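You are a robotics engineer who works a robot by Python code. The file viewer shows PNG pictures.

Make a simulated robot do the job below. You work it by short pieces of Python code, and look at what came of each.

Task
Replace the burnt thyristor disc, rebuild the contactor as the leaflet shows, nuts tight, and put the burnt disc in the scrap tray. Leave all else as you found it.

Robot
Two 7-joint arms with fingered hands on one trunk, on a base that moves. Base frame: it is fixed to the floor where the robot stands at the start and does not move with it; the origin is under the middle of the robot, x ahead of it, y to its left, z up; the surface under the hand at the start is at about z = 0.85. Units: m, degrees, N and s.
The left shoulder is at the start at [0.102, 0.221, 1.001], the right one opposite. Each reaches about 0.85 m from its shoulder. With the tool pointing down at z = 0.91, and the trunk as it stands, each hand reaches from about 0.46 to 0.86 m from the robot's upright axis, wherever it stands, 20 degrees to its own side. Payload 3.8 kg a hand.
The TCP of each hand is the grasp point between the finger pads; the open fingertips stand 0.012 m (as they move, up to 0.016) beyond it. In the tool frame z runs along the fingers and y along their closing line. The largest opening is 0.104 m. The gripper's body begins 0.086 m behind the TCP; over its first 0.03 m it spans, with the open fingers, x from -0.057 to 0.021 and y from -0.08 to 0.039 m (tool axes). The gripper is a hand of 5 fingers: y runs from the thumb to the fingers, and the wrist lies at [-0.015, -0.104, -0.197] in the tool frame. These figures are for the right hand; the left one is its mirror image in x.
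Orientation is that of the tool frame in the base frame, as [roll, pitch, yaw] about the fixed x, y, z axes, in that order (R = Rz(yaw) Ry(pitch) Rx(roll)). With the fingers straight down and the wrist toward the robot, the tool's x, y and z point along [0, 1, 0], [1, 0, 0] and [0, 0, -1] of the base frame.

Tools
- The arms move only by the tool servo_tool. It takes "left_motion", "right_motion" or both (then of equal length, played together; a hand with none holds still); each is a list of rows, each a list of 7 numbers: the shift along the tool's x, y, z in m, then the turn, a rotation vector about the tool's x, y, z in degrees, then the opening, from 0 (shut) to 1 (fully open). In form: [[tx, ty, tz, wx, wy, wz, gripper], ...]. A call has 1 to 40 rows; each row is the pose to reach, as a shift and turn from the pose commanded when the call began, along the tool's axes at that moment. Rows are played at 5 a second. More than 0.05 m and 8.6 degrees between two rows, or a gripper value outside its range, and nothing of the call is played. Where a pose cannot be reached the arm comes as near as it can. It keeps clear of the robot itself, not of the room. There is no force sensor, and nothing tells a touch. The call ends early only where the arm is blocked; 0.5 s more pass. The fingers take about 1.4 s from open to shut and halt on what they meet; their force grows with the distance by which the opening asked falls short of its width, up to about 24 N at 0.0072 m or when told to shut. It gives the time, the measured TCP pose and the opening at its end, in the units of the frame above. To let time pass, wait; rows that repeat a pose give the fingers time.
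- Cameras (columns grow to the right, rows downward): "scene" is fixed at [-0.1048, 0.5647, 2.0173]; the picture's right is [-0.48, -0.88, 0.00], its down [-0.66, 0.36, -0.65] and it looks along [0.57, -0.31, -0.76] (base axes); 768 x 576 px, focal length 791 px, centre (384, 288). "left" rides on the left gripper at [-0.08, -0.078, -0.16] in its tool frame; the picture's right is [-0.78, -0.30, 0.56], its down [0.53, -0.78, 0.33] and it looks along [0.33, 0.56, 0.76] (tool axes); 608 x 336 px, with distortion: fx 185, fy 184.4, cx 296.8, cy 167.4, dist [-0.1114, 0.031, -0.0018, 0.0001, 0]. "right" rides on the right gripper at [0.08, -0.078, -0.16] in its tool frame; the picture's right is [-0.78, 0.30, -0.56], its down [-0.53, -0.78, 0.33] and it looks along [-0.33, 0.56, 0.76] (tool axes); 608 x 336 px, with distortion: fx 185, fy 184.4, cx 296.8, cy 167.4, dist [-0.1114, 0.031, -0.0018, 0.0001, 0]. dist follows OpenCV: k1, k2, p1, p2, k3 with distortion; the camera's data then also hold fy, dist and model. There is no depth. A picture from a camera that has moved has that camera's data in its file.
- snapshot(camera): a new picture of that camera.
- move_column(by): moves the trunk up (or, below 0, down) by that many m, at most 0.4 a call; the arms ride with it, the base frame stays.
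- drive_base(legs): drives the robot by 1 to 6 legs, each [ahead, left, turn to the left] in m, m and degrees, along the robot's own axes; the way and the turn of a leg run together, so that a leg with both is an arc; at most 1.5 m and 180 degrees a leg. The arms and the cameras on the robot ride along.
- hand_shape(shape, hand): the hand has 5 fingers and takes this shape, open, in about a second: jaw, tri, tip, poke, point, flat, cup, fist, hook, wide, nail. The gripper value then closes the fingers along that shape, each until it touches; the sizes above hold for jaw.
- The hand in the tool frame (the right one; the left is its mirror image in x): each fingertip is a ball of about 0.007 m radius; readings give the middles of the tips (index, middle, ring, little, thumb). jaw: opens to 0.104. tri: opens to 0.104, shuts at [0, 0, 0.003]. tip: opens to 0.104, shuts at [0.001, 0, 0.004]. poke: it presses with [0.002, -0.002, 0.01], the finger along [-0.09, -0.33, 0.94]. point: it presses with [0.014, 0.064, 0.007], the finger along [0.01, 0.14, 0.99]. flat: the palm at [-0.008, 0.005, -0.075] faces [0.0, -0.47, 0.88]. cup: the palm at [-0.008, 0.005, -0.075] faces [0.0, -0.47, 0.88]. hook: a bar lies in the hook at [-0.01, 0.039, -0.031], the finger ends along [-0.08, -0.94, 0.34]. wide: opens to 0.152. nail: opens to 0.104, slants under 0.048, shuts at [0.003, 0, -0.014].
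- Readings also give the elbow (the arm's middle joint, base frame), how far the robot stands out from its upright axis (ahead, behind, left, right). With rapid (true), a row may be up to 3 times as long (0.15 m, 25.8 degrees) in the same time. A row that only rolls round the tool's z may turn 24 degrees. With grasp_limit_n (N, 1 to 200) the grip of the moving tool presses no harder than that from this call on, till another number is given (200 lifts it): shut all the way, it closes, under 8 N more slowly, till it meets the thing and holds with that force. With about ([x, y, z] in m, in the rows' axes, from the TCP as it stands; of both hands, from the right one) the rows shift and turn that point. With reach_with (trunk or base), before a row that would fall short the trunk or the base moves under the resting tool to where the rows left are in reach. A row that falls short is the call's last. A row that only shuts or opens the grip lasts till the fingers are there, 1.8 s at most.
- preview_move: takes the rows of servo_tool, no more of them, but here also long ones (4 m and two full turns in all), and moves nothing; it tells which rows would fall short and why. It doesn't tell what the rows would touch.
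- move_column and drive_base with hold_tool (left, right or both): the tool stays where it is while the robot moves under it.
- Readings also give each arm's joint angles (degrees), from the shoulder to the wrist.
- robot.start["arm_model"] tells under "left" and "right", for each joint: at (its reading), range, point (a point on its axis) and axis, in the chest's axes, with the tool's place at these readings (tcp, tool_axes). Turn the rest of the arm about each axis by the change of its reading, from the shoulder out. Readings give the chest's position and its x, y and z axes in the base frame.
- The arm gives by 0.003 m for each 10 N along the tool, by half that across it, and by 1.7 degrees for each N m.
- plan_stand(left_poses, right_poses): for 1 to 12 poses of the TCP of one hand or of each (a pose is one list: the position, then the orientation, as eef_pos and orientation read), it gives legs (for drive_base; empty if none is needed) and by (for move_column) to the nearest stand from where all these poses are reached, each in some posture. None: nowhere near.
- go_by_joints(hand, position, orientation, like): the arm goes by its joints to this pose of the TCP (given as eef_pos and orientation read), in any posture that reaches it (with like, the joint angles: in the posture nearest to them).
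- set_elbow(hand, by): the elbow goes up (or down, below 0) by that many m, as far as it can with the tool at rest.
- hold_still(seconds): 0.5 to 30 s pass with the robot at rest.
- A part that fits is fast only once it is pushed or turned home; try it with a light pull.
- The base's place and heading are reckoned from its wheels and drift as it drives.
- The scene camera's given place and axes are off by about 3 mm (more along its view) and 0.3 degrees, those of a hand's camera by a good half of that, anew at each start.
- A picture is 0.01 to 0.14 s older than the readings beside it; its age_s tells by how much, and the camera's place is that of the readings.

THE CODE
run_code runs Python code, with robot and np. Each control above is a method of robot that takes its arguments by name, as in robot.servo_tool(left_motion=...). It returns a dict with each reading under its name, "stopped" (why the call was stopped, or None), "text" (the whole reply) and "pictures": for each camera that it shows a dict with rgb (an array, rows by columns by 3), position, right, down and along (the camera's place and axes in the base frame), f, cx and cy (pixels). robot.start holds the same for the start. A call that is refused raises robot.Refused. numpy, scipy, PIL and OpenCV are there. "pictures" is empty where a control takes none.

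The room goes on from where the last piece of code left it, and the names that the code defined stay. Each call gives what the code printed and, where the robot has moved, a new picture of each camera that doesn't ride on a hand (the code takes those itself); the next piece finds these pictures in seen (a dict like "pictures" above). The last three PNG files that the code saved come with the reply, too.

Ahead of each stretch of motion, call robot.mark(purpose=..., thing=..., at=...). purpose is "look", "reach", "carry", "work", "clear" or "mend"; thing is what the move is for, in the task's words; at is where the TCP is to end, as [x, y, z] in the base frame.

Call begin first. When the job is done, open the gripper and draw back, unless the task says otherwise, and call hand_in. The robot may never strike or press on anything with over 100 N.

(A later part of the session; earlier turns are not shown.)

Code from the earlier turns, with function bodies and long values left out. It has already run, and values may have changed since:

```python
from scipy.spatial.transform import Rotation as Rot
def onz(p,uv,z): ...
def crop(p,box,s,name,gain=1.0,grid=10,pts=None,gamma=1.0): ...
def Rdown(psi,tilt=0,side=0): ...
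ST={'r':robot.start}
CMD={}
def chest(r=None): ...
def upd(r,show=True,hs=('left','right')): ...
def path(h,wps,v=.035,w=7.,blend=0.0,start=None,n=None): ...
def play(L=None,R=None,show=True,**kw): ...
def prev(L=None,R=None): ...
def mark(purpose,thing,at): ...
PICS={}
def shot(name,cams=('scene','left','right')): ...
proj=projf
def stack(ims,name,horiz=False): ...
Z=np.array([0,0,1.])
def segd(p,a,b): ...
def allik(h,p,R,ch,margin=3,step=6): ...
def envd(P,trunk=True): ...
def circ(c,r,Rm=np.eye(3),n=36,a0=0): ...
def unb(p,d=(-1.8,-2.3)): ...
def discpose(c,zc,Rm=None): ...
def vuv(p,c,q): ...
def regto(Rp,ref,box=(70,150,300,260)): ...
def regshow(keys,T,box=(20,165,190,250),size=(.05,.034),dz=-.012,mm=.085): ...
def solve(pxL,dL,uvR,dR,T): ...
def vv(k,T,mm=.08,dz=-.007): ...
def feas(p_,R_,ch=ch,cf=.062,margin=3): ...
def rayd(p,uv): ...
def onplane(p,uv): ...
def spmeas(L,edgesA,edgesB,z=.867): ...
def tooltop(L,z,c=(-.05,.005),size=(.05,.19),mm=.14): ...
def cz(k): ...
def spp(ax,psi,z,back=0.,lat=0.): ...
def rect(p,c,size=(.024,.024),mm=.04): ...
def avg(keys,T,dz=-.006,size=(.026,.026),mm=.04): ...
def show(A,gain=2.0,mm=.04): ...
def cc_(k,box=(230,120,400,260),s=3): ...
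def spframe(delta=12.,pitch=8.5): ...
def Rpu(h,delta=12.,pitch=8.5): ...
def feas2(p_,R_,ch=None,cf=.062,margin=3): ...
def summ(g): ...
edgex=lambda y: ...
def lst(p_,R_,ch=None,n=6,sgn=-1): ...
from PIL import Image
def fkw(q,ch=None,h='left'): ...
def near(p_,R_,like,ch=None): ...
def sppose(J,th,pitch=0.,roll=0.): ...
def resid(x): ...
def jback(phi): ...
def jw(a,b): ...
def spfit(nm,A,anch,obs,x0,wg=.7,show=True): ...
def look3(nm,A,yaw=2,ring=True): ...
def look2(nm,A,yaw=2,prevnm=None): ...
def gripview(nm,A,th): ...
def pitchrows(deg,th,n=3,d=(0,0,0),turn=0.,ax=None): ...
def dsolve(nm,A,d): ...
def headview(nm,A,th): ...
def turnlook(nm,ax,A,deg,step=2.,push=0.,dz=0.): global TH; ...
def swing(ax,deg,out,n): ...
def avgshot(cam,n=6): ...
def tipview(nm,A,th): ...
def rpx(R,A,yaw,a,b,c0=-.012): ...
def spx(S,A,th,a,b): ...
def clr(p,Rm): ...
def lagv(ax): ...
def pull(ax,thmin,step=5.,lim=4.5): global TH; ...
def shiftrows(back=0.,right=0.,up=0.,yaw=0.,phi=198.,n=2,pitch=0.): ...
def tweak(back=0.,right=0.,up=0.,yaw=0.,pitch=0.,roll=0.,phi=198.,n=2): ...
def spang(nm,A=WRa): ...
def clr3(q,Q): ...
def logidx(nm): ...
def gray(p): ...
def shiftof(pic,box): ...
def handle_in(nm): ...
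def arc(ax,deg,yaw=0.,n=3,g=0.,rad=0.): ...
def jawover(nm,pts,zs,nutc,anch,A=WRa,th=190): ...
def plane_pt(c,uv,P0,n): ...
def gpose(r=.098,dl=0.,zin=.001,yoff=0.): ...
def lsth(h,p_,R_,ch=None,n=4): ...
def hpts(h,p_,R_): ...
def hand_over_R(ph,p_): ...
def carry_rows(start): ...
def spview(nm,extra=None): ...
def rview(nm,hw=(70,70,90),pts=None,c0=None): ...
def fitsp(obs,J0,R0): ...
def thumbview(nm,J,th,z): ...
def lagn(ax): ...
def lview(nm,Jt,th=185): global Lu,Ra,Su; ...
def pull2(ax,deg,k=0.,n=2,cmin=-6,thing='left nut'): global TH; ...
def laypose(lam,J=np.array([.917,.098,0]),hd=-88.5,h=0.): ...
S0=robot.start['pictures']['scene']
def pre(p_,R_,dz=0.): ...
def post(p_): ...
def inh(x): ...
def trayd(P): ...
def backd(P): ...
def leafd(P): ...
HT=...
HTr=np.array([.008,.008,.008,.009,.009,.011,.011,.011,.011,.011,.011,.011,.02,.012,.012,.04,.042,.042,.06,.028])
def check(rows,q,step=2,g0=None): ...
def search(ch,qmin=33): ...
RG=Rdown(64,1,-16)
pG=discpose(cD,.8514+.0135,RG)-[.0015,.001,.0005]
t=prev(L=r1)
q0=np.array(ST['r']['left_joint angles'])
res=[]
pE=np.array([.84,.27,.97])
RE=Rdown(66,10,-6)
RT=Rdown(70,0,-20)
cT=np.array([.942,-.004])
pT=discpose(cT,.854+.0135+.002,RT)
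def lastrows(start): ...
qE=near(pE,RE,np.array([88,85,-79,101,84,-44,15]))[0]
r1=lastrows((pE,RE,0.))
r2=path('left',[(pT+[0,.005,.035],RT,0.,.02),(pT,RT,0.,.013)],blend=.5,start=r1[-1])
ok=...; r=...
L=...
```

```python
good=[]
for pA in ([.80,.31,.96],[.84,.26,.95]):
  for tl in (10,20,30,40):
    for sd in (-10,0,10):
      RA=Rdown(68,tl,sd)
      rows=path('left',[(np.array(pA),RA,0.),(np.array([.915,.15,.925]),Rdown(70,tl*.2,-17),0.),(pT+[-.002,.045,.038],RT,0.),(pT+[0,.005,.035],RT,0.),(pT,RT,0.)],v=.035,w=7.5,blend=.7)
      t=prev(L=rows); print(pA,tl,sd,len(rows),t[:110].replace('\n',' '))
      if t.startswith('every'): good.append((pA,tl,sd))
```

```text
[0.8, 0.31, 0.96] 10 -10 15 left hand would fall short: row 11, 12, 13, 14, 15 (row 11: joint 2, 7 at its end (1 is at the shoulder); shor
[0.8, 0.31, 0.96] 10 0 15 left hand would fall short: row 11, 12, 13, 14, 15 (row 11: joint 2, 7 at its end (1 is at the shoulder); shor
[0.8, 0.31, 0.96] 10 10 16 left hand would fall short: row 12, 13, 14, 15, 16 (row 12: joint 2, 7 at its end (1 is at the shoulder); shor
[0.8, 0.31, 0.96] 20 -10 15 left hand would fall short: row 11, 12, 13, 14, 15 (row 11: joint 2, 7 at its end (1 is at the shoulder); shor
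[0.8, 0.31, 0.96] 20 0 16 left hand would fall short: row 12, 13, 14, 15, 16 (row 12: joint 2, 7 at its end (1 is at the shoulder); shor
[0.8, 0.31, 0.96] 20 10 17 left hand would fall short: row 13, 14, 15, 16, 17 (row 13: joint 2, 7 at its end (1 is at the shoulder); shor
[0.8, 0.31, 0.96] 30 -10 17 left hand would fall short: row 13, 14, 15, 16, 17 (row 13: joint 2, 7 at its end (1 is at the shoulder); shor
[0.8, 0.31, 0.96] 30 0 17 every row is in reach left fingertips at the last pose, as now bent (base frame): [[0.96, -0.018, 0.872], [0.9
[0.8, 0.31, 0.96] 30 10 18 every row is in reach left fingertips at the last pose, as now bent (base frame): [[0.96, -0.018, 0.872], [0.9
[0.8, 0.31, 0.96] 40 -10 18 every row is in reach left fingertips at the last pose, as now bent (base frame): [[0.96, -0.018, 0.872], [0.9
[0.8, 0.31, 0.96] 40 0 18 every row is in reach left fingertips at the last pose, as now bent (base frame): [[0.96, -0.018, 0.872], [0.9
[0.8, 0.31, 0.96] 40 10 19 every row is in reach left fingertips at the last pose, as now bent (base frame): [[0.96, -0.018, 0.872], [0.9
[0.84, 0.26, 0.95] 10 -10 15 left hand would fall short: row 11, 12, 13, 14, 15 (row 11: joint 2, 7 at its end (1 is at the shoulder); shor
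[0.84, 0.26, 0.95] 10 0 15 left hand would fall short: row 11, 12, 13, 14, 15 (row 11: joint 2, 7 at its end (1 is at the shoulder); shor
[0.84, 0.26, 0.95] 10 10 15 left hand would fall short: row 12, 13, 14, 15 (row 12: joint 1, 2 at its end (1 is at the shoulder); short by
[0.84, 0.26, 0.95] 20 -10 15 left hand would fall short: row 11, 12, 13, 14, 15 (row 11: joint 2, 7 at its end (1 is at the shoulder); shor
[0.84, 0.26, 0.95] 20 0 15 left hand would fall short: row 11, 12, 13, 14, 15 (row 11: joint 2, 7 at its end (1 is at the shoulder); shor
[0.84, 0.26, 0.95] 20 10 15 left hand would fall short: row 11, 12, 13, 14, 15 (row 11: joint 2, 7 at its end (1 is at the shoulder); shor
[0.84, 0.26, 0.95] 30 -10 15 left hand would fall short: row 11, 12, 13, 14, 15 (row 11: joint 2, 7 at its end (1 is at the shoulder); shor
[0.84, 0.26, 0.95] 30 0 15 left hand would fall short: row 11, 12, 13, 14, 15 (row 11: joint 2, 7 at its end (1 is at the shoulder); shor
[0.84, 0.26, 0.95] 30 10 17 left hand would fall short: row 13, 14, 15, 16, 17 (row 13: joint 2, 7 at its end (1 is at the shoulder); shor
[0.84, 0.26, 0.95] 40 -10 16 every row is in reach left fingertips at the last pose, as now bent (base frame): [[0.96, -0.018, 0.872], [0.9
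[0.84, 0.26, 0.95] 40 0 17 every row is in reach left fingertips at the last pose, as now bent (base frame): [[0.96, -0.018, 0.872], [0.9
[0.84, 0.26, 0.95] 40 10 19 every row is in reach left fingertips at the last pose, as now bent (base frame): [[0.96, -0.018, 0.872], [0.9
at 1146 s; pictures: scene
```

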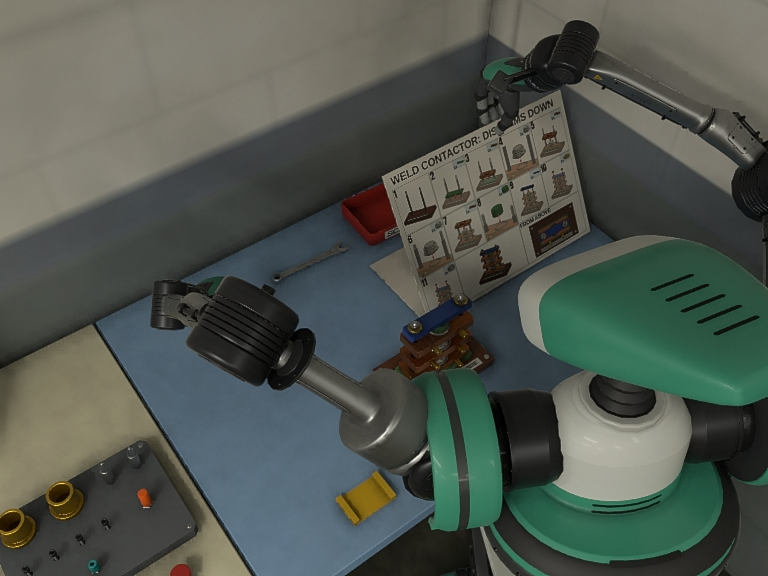

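```python
pB=np.array([.918,.15,.925]); RB=Rdown(70,4,-18)
ra=path('left',[(np.array([.80,.31,.96]),Rdown(68,35,3),0.),(pB,RB,0.)],v=.035,w=7.5,blend=.7)
rb=path('left',[(pT+[-.002,.045,.038],RT,0.),(pT+[0,.005,.035],RT,0.,.02),(pT,RT,0.,.013)],v=.028,blend=.5,start=ra[-1])
t=prev(L=ra+rb); assert t.startswith('every'),t
for p_,R_,g_ in ra:
    P=p_+HT@R_.T; e=((envd(P)-HTr).min(),(backd(P)-HTr).min(),(leafd(P)-HTr).min()); assert min(e)>.03,e
mark('carry','burnt disc',pT); play(L=ra); r=ST['r']; print(r['left_elbow'],r['left_fingertips'])
print(prev(L=rb)[:100]); check(rb,np.array(r['left_joint angles']),2)
S,L,R=shot('c7_47'); Lu=unb(L)
stack([crop(PICS['c7_46','l'],(250,150,345,250),6,None,gain=2.2,grid=5),crop(Lu,(250,70,608,336),3,None,gain=1.8,grid=20,pts=proj(Lu,np.vstack([circ(np.array([*cT,.854]),.023,np.eye(3),20),[[.887,.058,.885],[1.0,.066,.885],[.899,-.08,.885],[1.012,-.072,.885]]])))],'a.png',True)
```

```text
left t=1149.0 p=[0.9214 0.1537 0.9244] o=[175.9  18.   68.4] w=0.0330 q=[68, 50, -47, 70, 74, -57, 14] | err mm [ 3.4  3.7 -0.6] deg [-0.   0.1 -0.3]
[0.545, 0.4025, 1.0546] [[-0.0087, 0.0216, 0.0044], [0.0089, 0.0246, 0.0036], [0.0251, -0.0036, -0.0661], [0.0366, -0.0046, -0.071], [0.0009, -0.0263, 0.0026]]
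every row is in reach
left fingertips at the last pose, as now bent (base frame): [[0.96, -0.018, 0.
0 [0.921 0.137 0.923] [69, 48, -49, 69, 73, -57, 16] [0.55 0.4  1.06] tray 57 wall 36 leaf 43(19) arm 154 discbottom 0.906
2 [0.931 0.084 0.917] [73, 38, -49, 60, 69, -58, 17] [0.57 0.35 1.05] tray 20 wall 30 leaf 17(19) arm 104 discbottom 0.899
4 [0.94  0.035 0.911] [77, 28, -49, 49, 66, -58, 15] [0.58 0.29 1.06] tray 17 wall 26 leaf 24(19) arm 58 discbottom 0.893
6 [0.942 0.003 0.904] [79, 22, -51, 42, 65, -56, 16] [0.58 0.27 1.07] tray 14 wall 29 leaf 20(18) arm 30 discbottom 0.886
8 [ 0.942 -0.002  0.879] [77, 20, -50, 39, 64, -53, 14] [0.58 0.26 1.06] tray 7 wall 30 leaf 29(18) arm 33 discbottom 0.862
9 [ 0.942 -0.002  0.873] [77, 20, -49, 39, 64, -53, 13] [0.58 0.25 1.06] tray 7 wall 30 leaf 31(18) arm 34 discbottom 0.856
at 1149 s; pictures: scene, a.png
```

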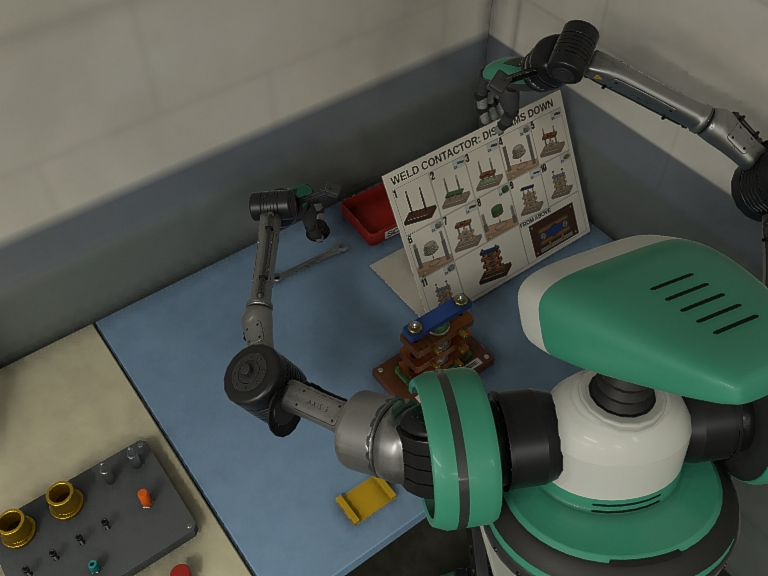

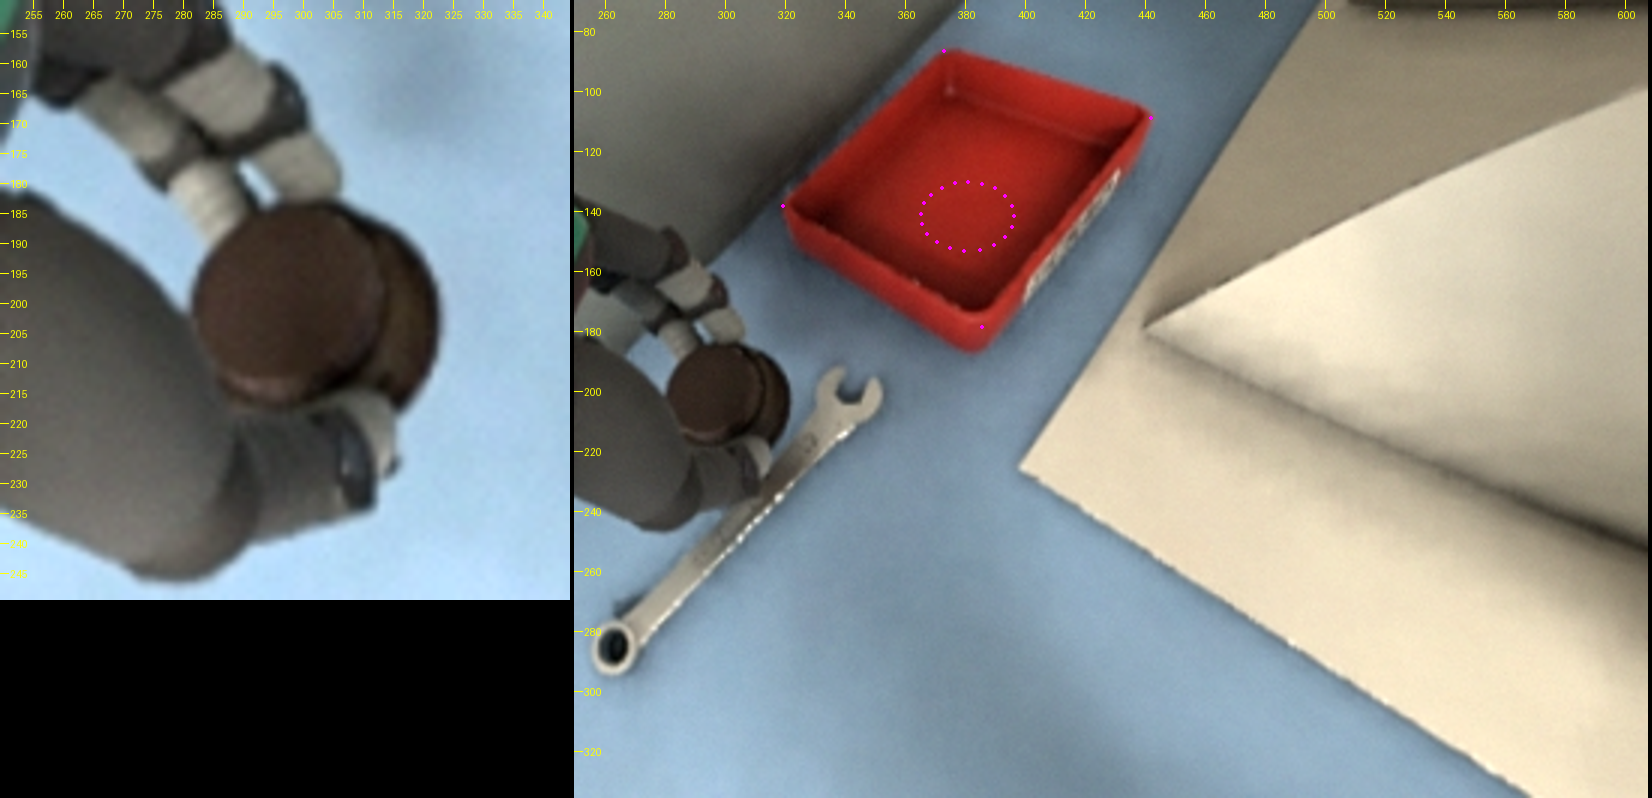

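```python
print([onz(Lu,uv,.885).round(3) for uv in ((383,174),(319,137),(375,85),(442,108))])
tip_=onz(Lu,(439,179),.853); print('brace tip',tip_.round(3),'foot corner',onz(Lu,(398,225),.853).round(3), 'base line', onz(Lu,(600,251),.853).round(3))
b0=onz(Lu,(600,251),.853); dn=(b0-tip_); dn/=np.linalg.norm(dn); nrm=np.cross(dn,Z)
c=Lu['position']
for uv in ((520,141),(600,103)):
    X=onz(Lu,uv,.5); d=X-c; t_=((tip_-c)@nrm)/(d@nrm); print('edge',(c+t_*d).round(3))
for p_,R_,g_ in rb[::3]: print((p_+R_@[-.08,-.078,-.16]).round(3),(p_+R_@[.015,-.104,-.197]).round(3))
```

```text
[array([0.893, 0.055, 0.885]), array([1.002, 0.065, 0.885]), array([ 1.012, -0.077,  0.885]), array([ 0.9  , -0.082,  0.885])]
brace tip [ 0.846 -0.001  0.853] foot corner [0.845 0.082 0.853] base line [ 0.727 -0.014  0.853]
edge [ 0.816 -0.004  0.949]
edge [ 0.809 -0.005  0.985]
[0.828 0.143 1.095] [0.839 0.248 1.099]
[0.854 0.065 1.09 ] [0.865 0.17  1.093]
[0.861 0.01  1.082] [0.872 0.115 1.084]
[0.862 0.005 1.051] [0.872 0.11  1.053]
at 1149 s; pictures: none, as the robot has not moved
```

```python
mark('carry','burnt disc',pT)
r=robot.set_elbow(hand='left',by=0.06); upd(r,True,('left',)); print(r['left_elbow'])
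cT=np.array([.944,-.006]); pT=discpose(cT,.854+.0135+.002,RT)
rb=path('left',[(np.array([.931,.115,.915]),RT,0.),(pT+[-.002,.045,.037],RT,0.),(pT+[0,.004,.034],RT,0.,.02),(pT+[0,0,.004],RT,0.,.013)],v=.025,blend=.5)
t=prev(L=rb); assert t.startswith('every'),t
check(rb,np.array(r['left_joint angles']),2)
play(L=rb); r=ST['r']; print(r['left_elbow'],r['left_fingertips'])
S,L,R=shot('c7_48'); Lu=unb(L)
stack([crop(S,(300,130,460,290),5,None,gain=1.8,grid=10),crop(Lu,(200,80,460,300),4,None,gain=2.2,grid=20)],'a.png',True)
```

```text
left t=1150.2 p=[0.9222 0.1539 0.9249] o=[175.5  17.9  68.5] w=0.0325 q=[87, 56, -79, 70, 90, -45, 16] | err mm [ 4.2  3.9 -0.1] deg [-0.1 -0.3 -0.1]
[0.5474, 0.4216, 1.1074]
0 [0.922 0.139 0.922] [88, 53, -81, 68, 91, -46, 17] [0.55 0.41 1.11] tray 57 wall 33 leaf 47(19) arm 158 discbottom 0.904
2 [0.934 0.092 0.914] [88, 42, -80, 57, 91, -48, 16] [0.57 0.36 1.11] tray 19 wall 24 leaf 27(19) arm 112 discbottom 0.896
4 [0.941 0.043 0.91 ] [89, 34, -81, 49, 90, -47, 18] [0.58 0.32 1.11] tray 14 wall 24 leaf 26(19) arm 67 discbottom 0.893
6 [0.944 0.004 0.907] [90, 26, -81, 42, 90, -47, 18] [0.59 0.28 1.11] tray 18 wall 27 leaf 21(18) arm 31 discbottom 0.889
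8 [ 0.944 -0.004  0.884] [87, 24, -80, 38, 89, -45, 16] [0.59 0.27 1.09] tray 9 wall 28 leaf 27(18) arm 31 discbottom 0.866
9 [ 0.944 -0.004  0.877] [87, 23, -79, 38, 89, -45, 16] [0.59 0.26 1.09] tray 8 wall 28 leaf 30(18) arm 32 discbottom 0.859
left t=1152.5 p=[ 0.9454 -0.0043  0.8787] o=[-179.9   20.1   69.9] w=0.0325 q=[87, 23, -80, 37, 91, -45, 15] | err mm [1.6 0.2 1.4] deg [-0.1  0.1 -0.1]
[0.5815, 0.2594, 1.0947] [[-0.0079, 0.0218, 0.0046], [0.0089, 0.0246, 0.0036], [0.0251, -0.0036, -0.0661], [0.0366, -0.0046, -0.071], [-0.0001, -0.0263, 0.0028]]
at 1153 s; pictures: scene, a.png
```

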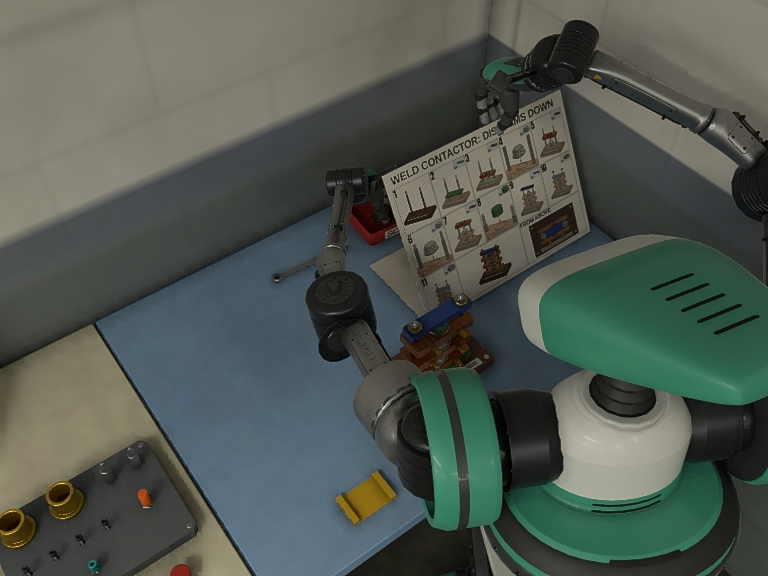

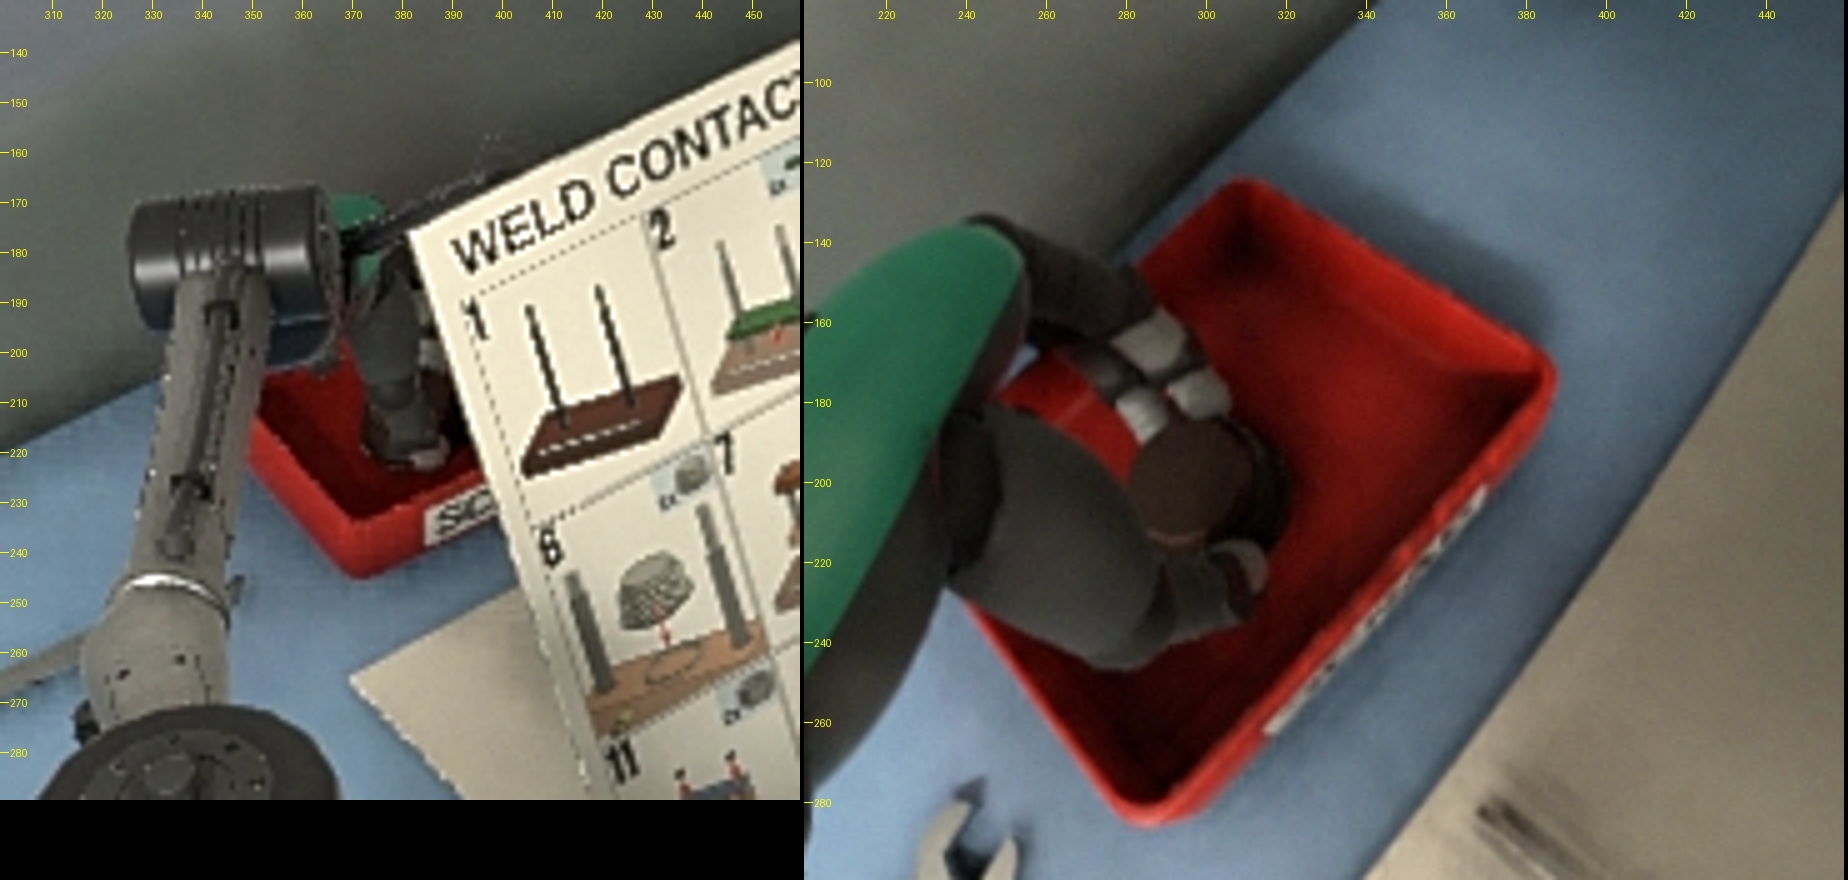

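```python
pS=pT+[0,0,-.002]
rows=[(pT+[0,0,.001],RT,0.),(pS,RT,0.)]
mark('carry','burnt disc',pS); play(L=rows)
mark('clear','burnt disc',pS+[0,0,.036]); play(L=[(pS,RT,.5)],show=True); print(ST['r']['left_fingertips'])
S,L,R=shot('c7_49'); Lu=unb(L)
stack([crop(PICS['c7_48','l'],(230,120,400,290),5,None,gain=2.4,grid=20),crop(Lu,(230,120,400,290),5,None,gain=2.4,grid=20)],'a.png',True)
```

```text
left t=1153.4 p=[ 0.9453 -0.004   0.8757] o=[179.8  20.   69.8] w=0.0330 q=[87, 23, -80, 36, 91, -44, 14] | err mm [1.5 0.5 4.4] deg [-0.1 -0.2 -0.1]
left t=1154.9 p=[ 0.9462 -0.0041  0.8723] o=[-179.8   20.1   70. ] w=0.0524 q=[87, 22, -80, 36, 91, -44, 14] | err mm [2.4 0.4 1. ] deg [-0.   0.2 -0.1]
[[-0.0071, 0.033, 0.0044], [0.0076, 0.033, 0.0028], [0.025, -0.008, -0.0575], [0.0372, -0.0091, -0.063], [0.0003, -0.0333, 0.0026]]
at 1155 s; pictures: scene, a.png
```

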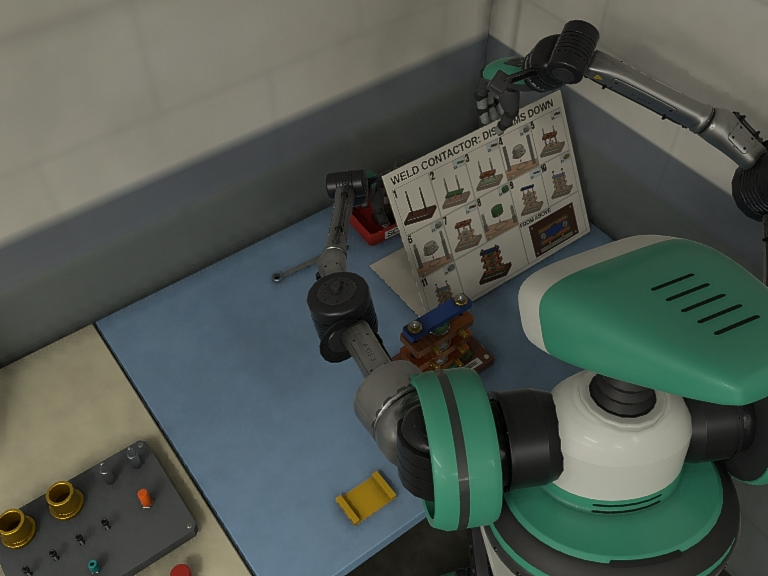

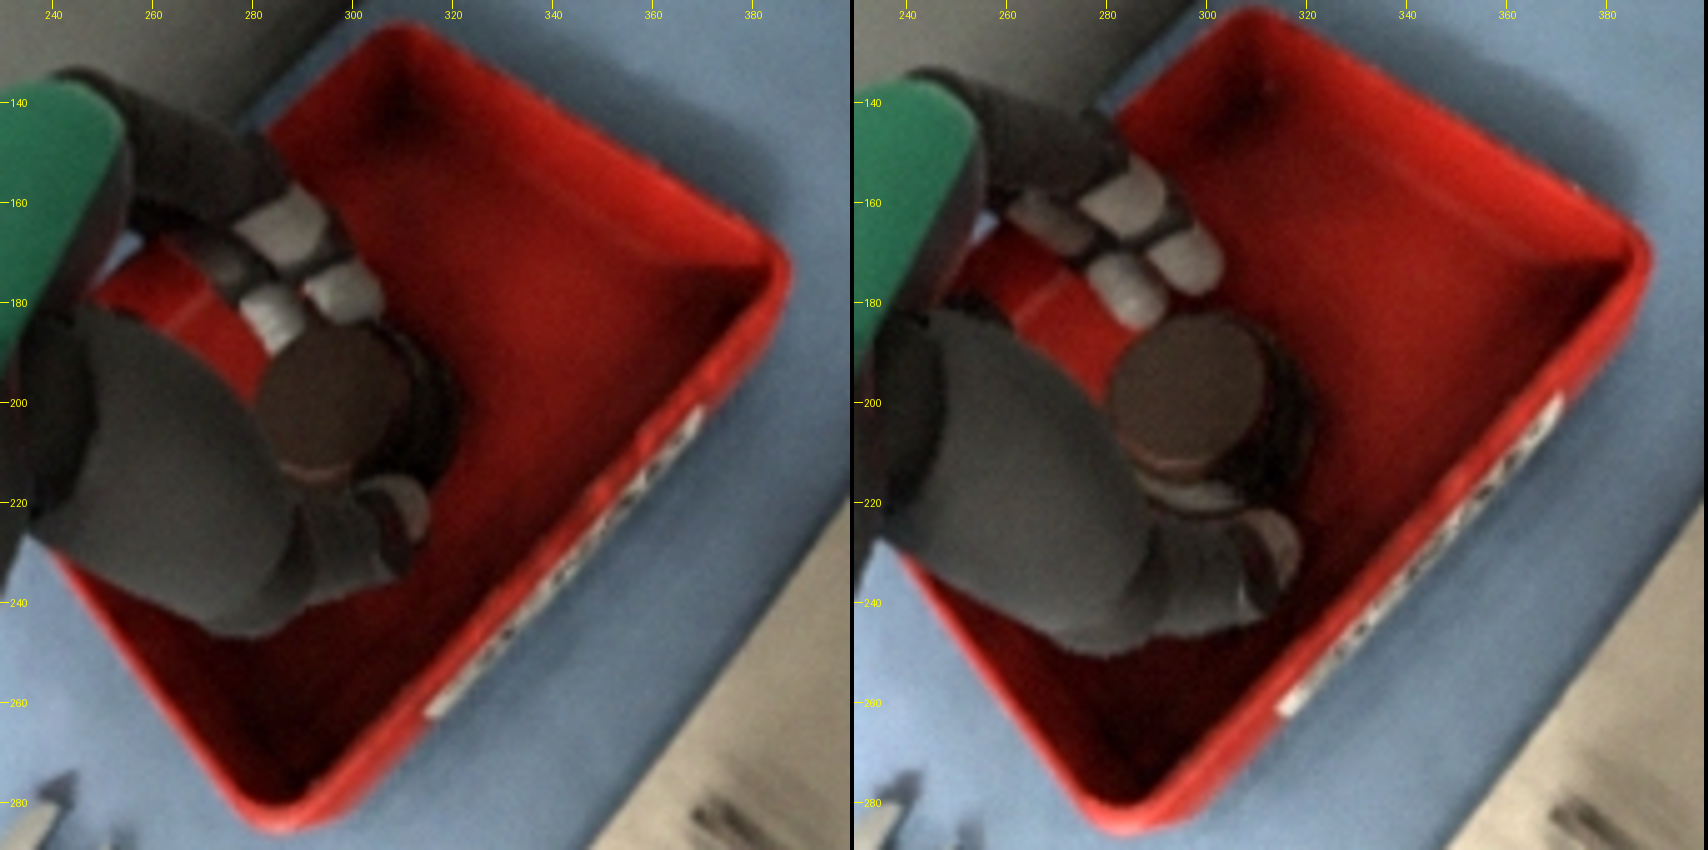

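```python
pF=np.array([.79,.29,1.04]); RF=Rdown(68,15,-5)
rows=path('left',[(pT+[0,.004,.035],RT,.5,.015),(pT+[-.002,.045,.037],RT,.5,.025),(np.array([.931,.125,.915]),RT,.5,.03),(np.array([.89,.21,.95]),Rdown(70,4,-16),.6),(pF,RF,1.)],v=.04,blend=.5)
pr,Rr=CMD['right']; n=len(rows)
rowsR=[(pr,Rr,.15+.85*max(0,(i-(n-8)))/7) for i in range(n)]
t=prev(L=rows,R=rowsR); assert t.startswith('every'),t
for p_,R_,g_ in rows:
    P=p_+HT@R_.T; e=((trayd(P)-HTr).min(),(backd(P)-HTr).min(),(leafd(P)-HTr).min()); assert e[0]>.003 and min(e[1:])>.018,(p_,e)
check(rows,np.array(ST['r']['left_joint angles']),3)
mark('clear','burnt disc',pF); play(L=rows,R=rowsR); print(ST['r']['left_elbow'])
S,L,R=shot('c7_50')
stack([crop(S0,(250,80,620,430),2,None,gain=1.6,grid=50),crop(S,(250,80,620,430),2,None,gain=1.6,grid=50)],'a.png',True)
Image.fromarray(np.concatenate([np.clip(L['rgb']*1.5,0,255).astype(np.uint8),np.clip(R['rgb']*1.5,0,255).astype(np.uint8)],0)).resize((1520,1680),Image.BICUBIC).save('b.png')
```

```text
0 [ 0.944 -0.004  0.878] [87, 23, -79, 38, 89, -45, 15] [0.58 0.26 1.09] tray 8 wall 28 leaf 30(18) arm 32 discbottom 0.861
3 [0.943 0.021 0.909] [90, 30, -81, 45, 90, -47, 18] [0.59 0.29 1.11] tray 20 wall 26 leaf 26(19) arm 46 discbottom 0.892
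6 [0.934 0.103 0.914] [88, 44, -79, 57, 93, -48, 15] [0.57 0.37 1.11] tray 24 wall 23 leaf 32(19) arm 122 discbottom 0.896
9 [0.896 0.197 0.945] [86, 64, -76, 79, 90, -49, 16] [0.52 0.46 1.12] tray 120 wall 53 leaf 93(19) arm 212 discbottom 0.927
12 [0.827 0.261 1.007] [93, 87, -79, 105, 84, -47, 21] [0.44 0.53 1.14] tray 214 wall 126 leaf 174(6) arm 295 discbottom 0.989
14 [0.79 0.29 1.04] [94, 97, -76, 115, 83, -47, 20] [0.39 0.55 1.15] tray 265 wall 166 leaf 187(6) arm 342 discbottom 1.022
left t=1158.9 p=[0.7925 0.2913 1.039 ] o=[165.    4.5  66.7] w=0.0949 q=[92, 97, -74, 115, 83, -48, 20] | err mm [ 2.5  1.3 -1. ] deg [ 0.3 -0.1 -0. ]
right t=1158.9 p=[ 0.7011 -0.0683  1.2434] o=[174.9   0.1  92.3] w=0.0967 q=[132, 18, -86, 77, -88, 78, -139] | err mm [-1.7 -0.7 -0.6] deg [0. 0. 0.]
[0.3891, 0.5513, 1.1518]
at 1159 s; pictures: scene, a.png, b.png
```

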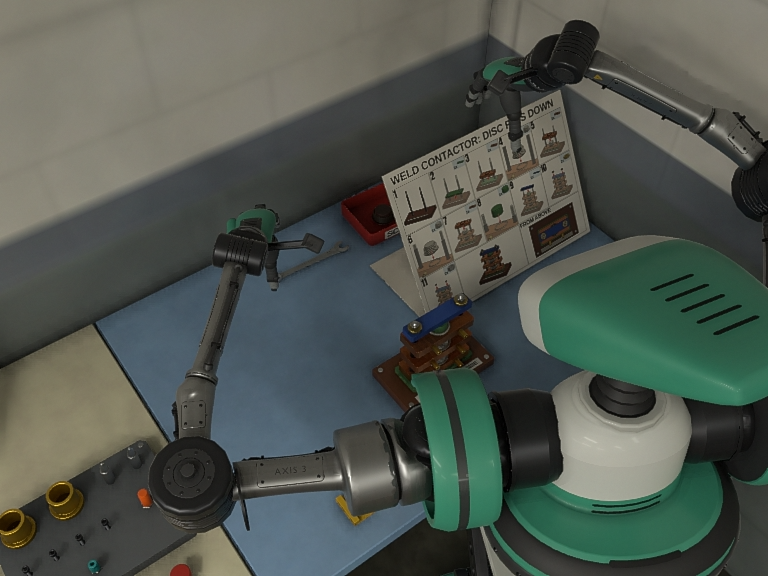

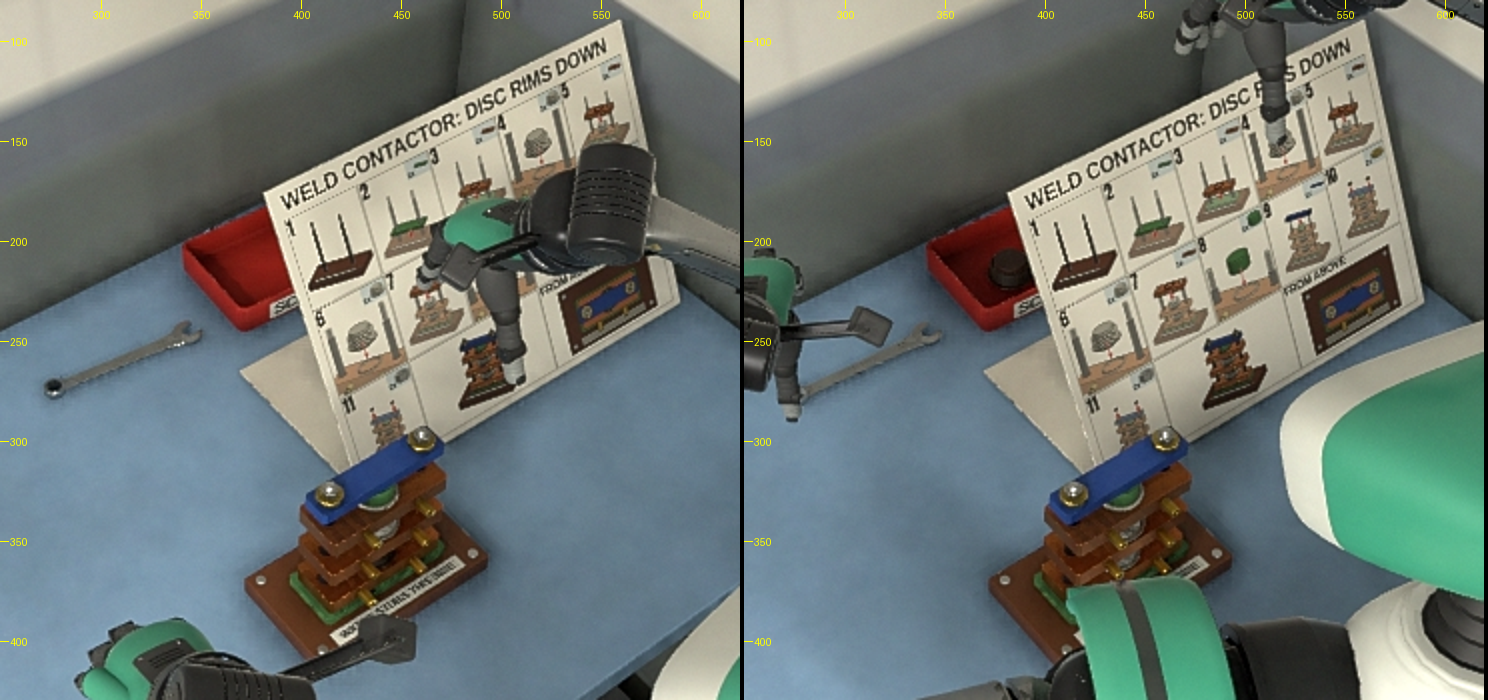

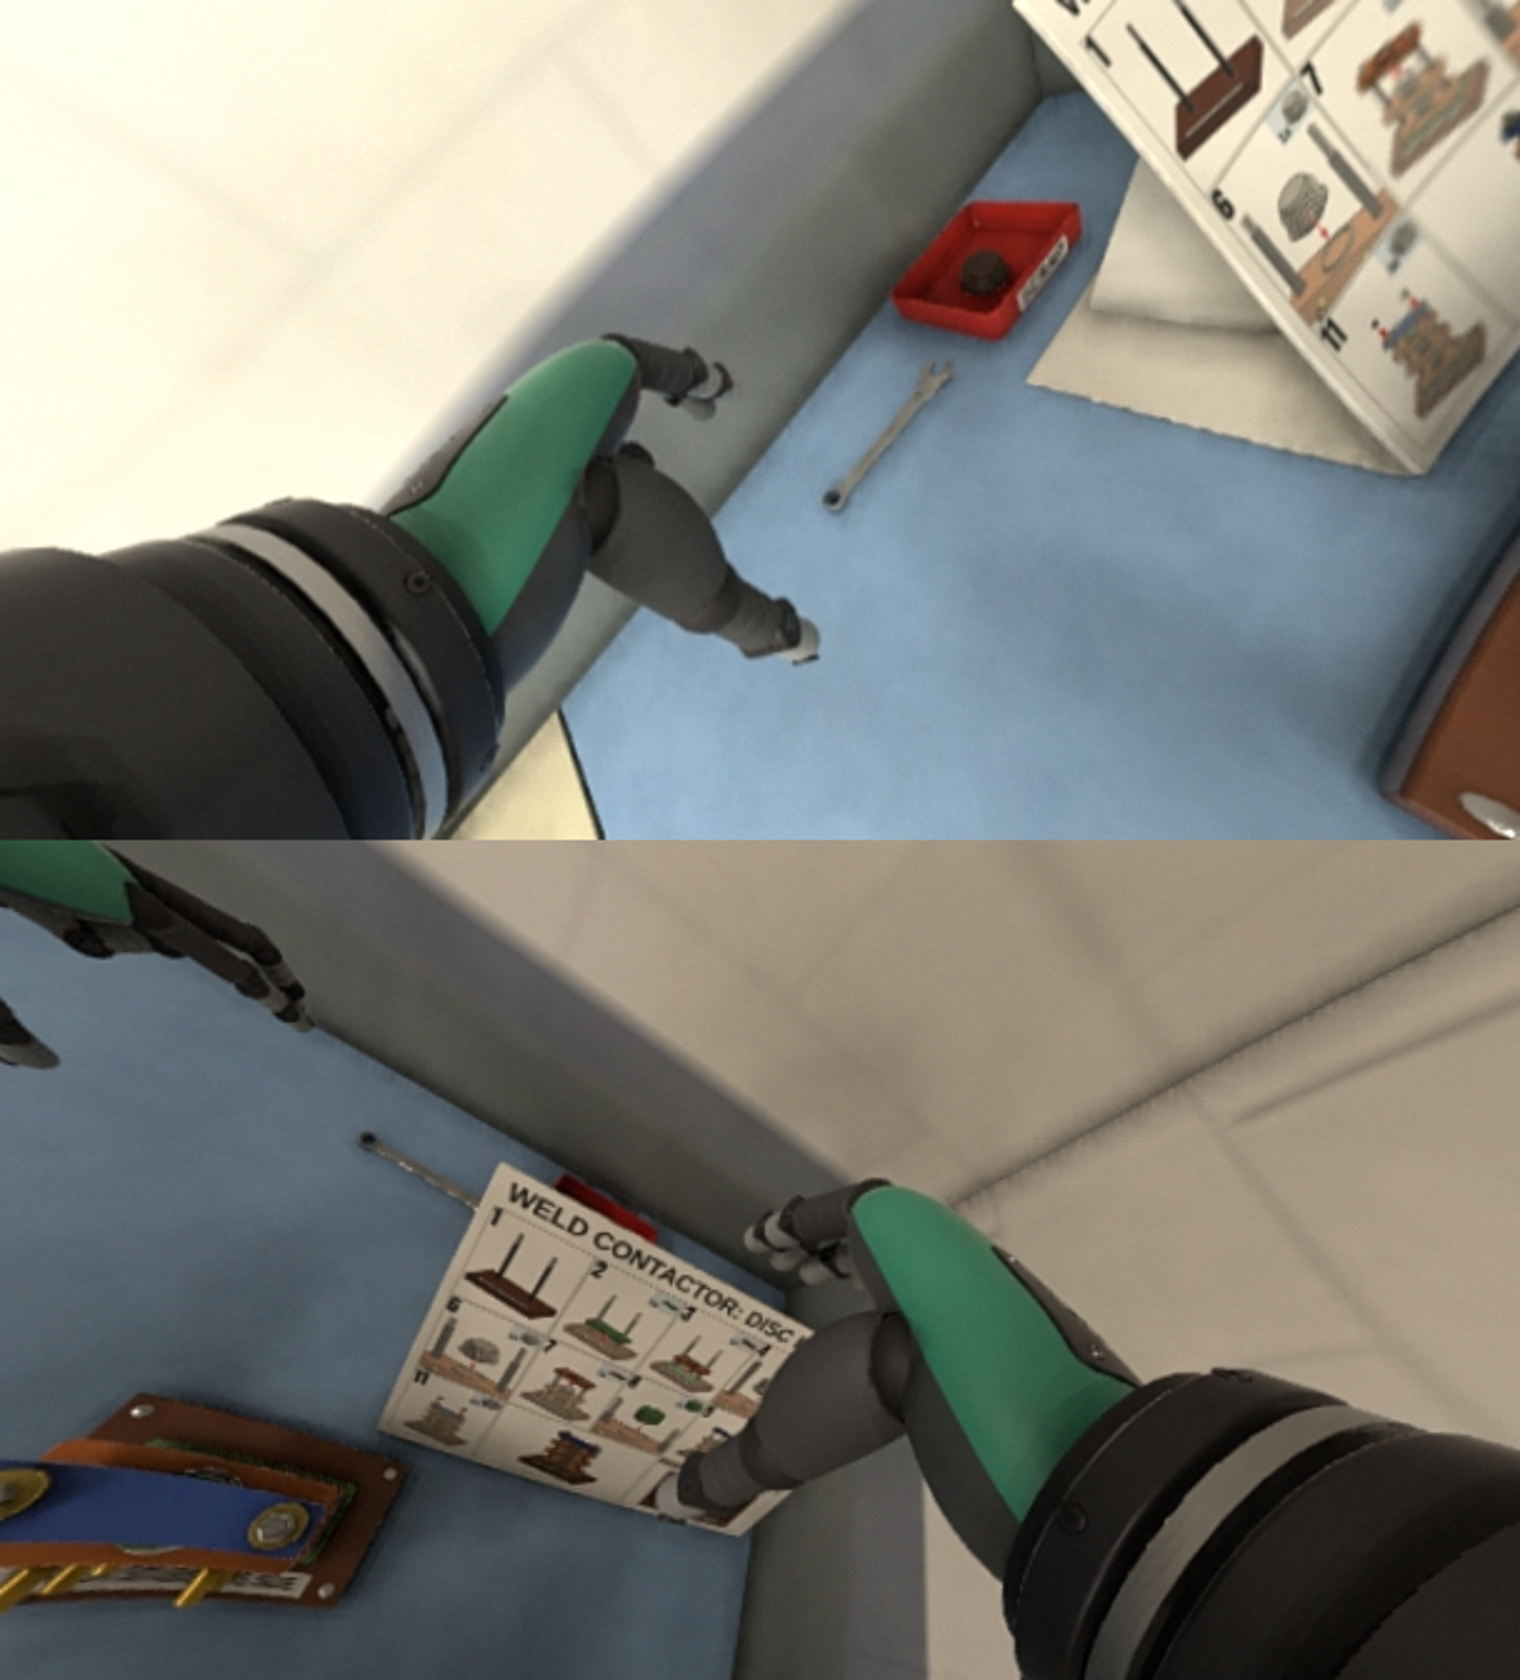

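```python
S37=PICS['c7_37','s']; Sa=avgshot('scene',4)
first=[k for k in PICS if k[1]=='s'][:4]; print(first)
stack([crop(c,(368,285,500,420),4,None,gain=1.9,grid=20) for c in (S0,S37,Sa)],'a.png',True)
stack([crop(c,(0,425,420,576),2,None,gain=1.6,grid=50) for c in (S0,PICS[first[1]],S37,PICS['c7_43','s'],Sa)],'b.png',False)
```

```text
[('start', 's'), ('up', 's'), ('far', 's'), ('sp_hover', 's')]
at 1161 s; pictures: a.png, b.png
```

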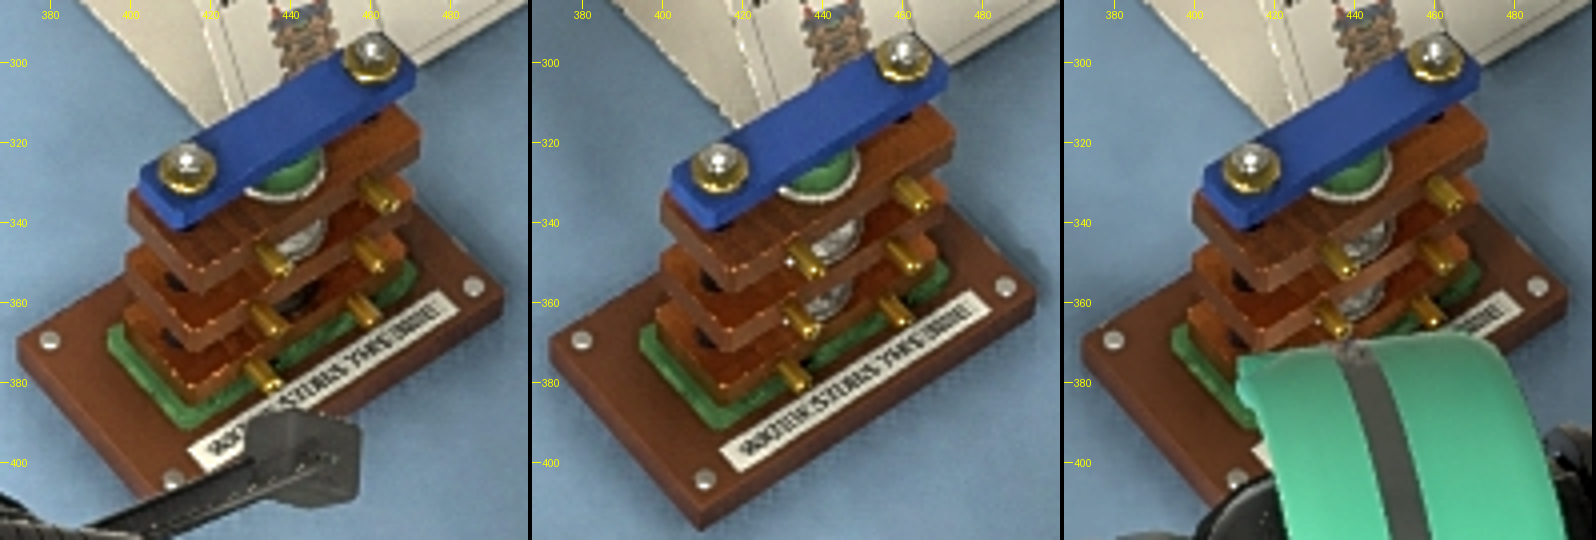

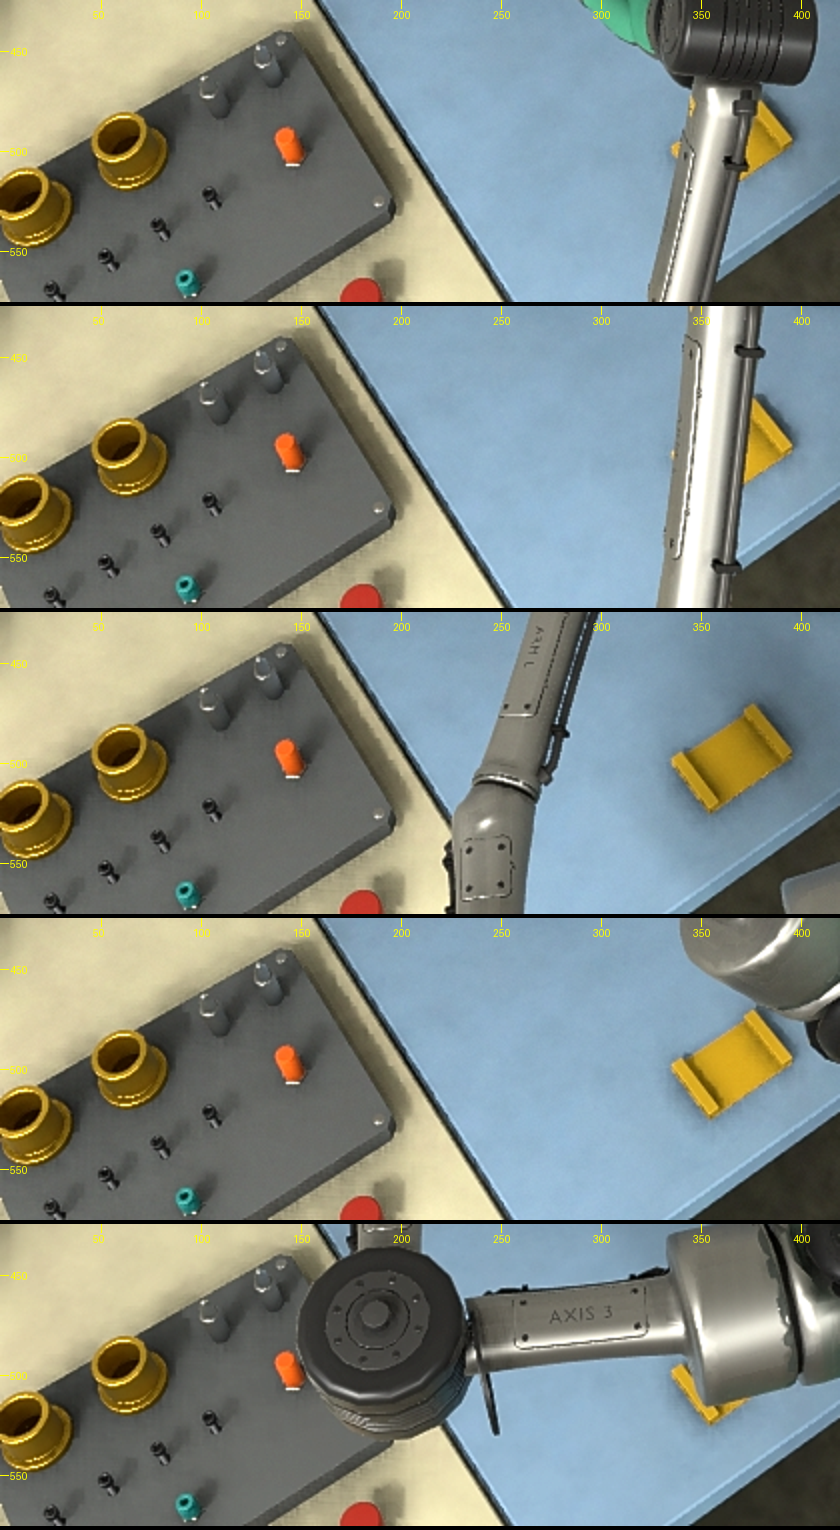

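Request:
hand_in()

```text
Handed in.
```

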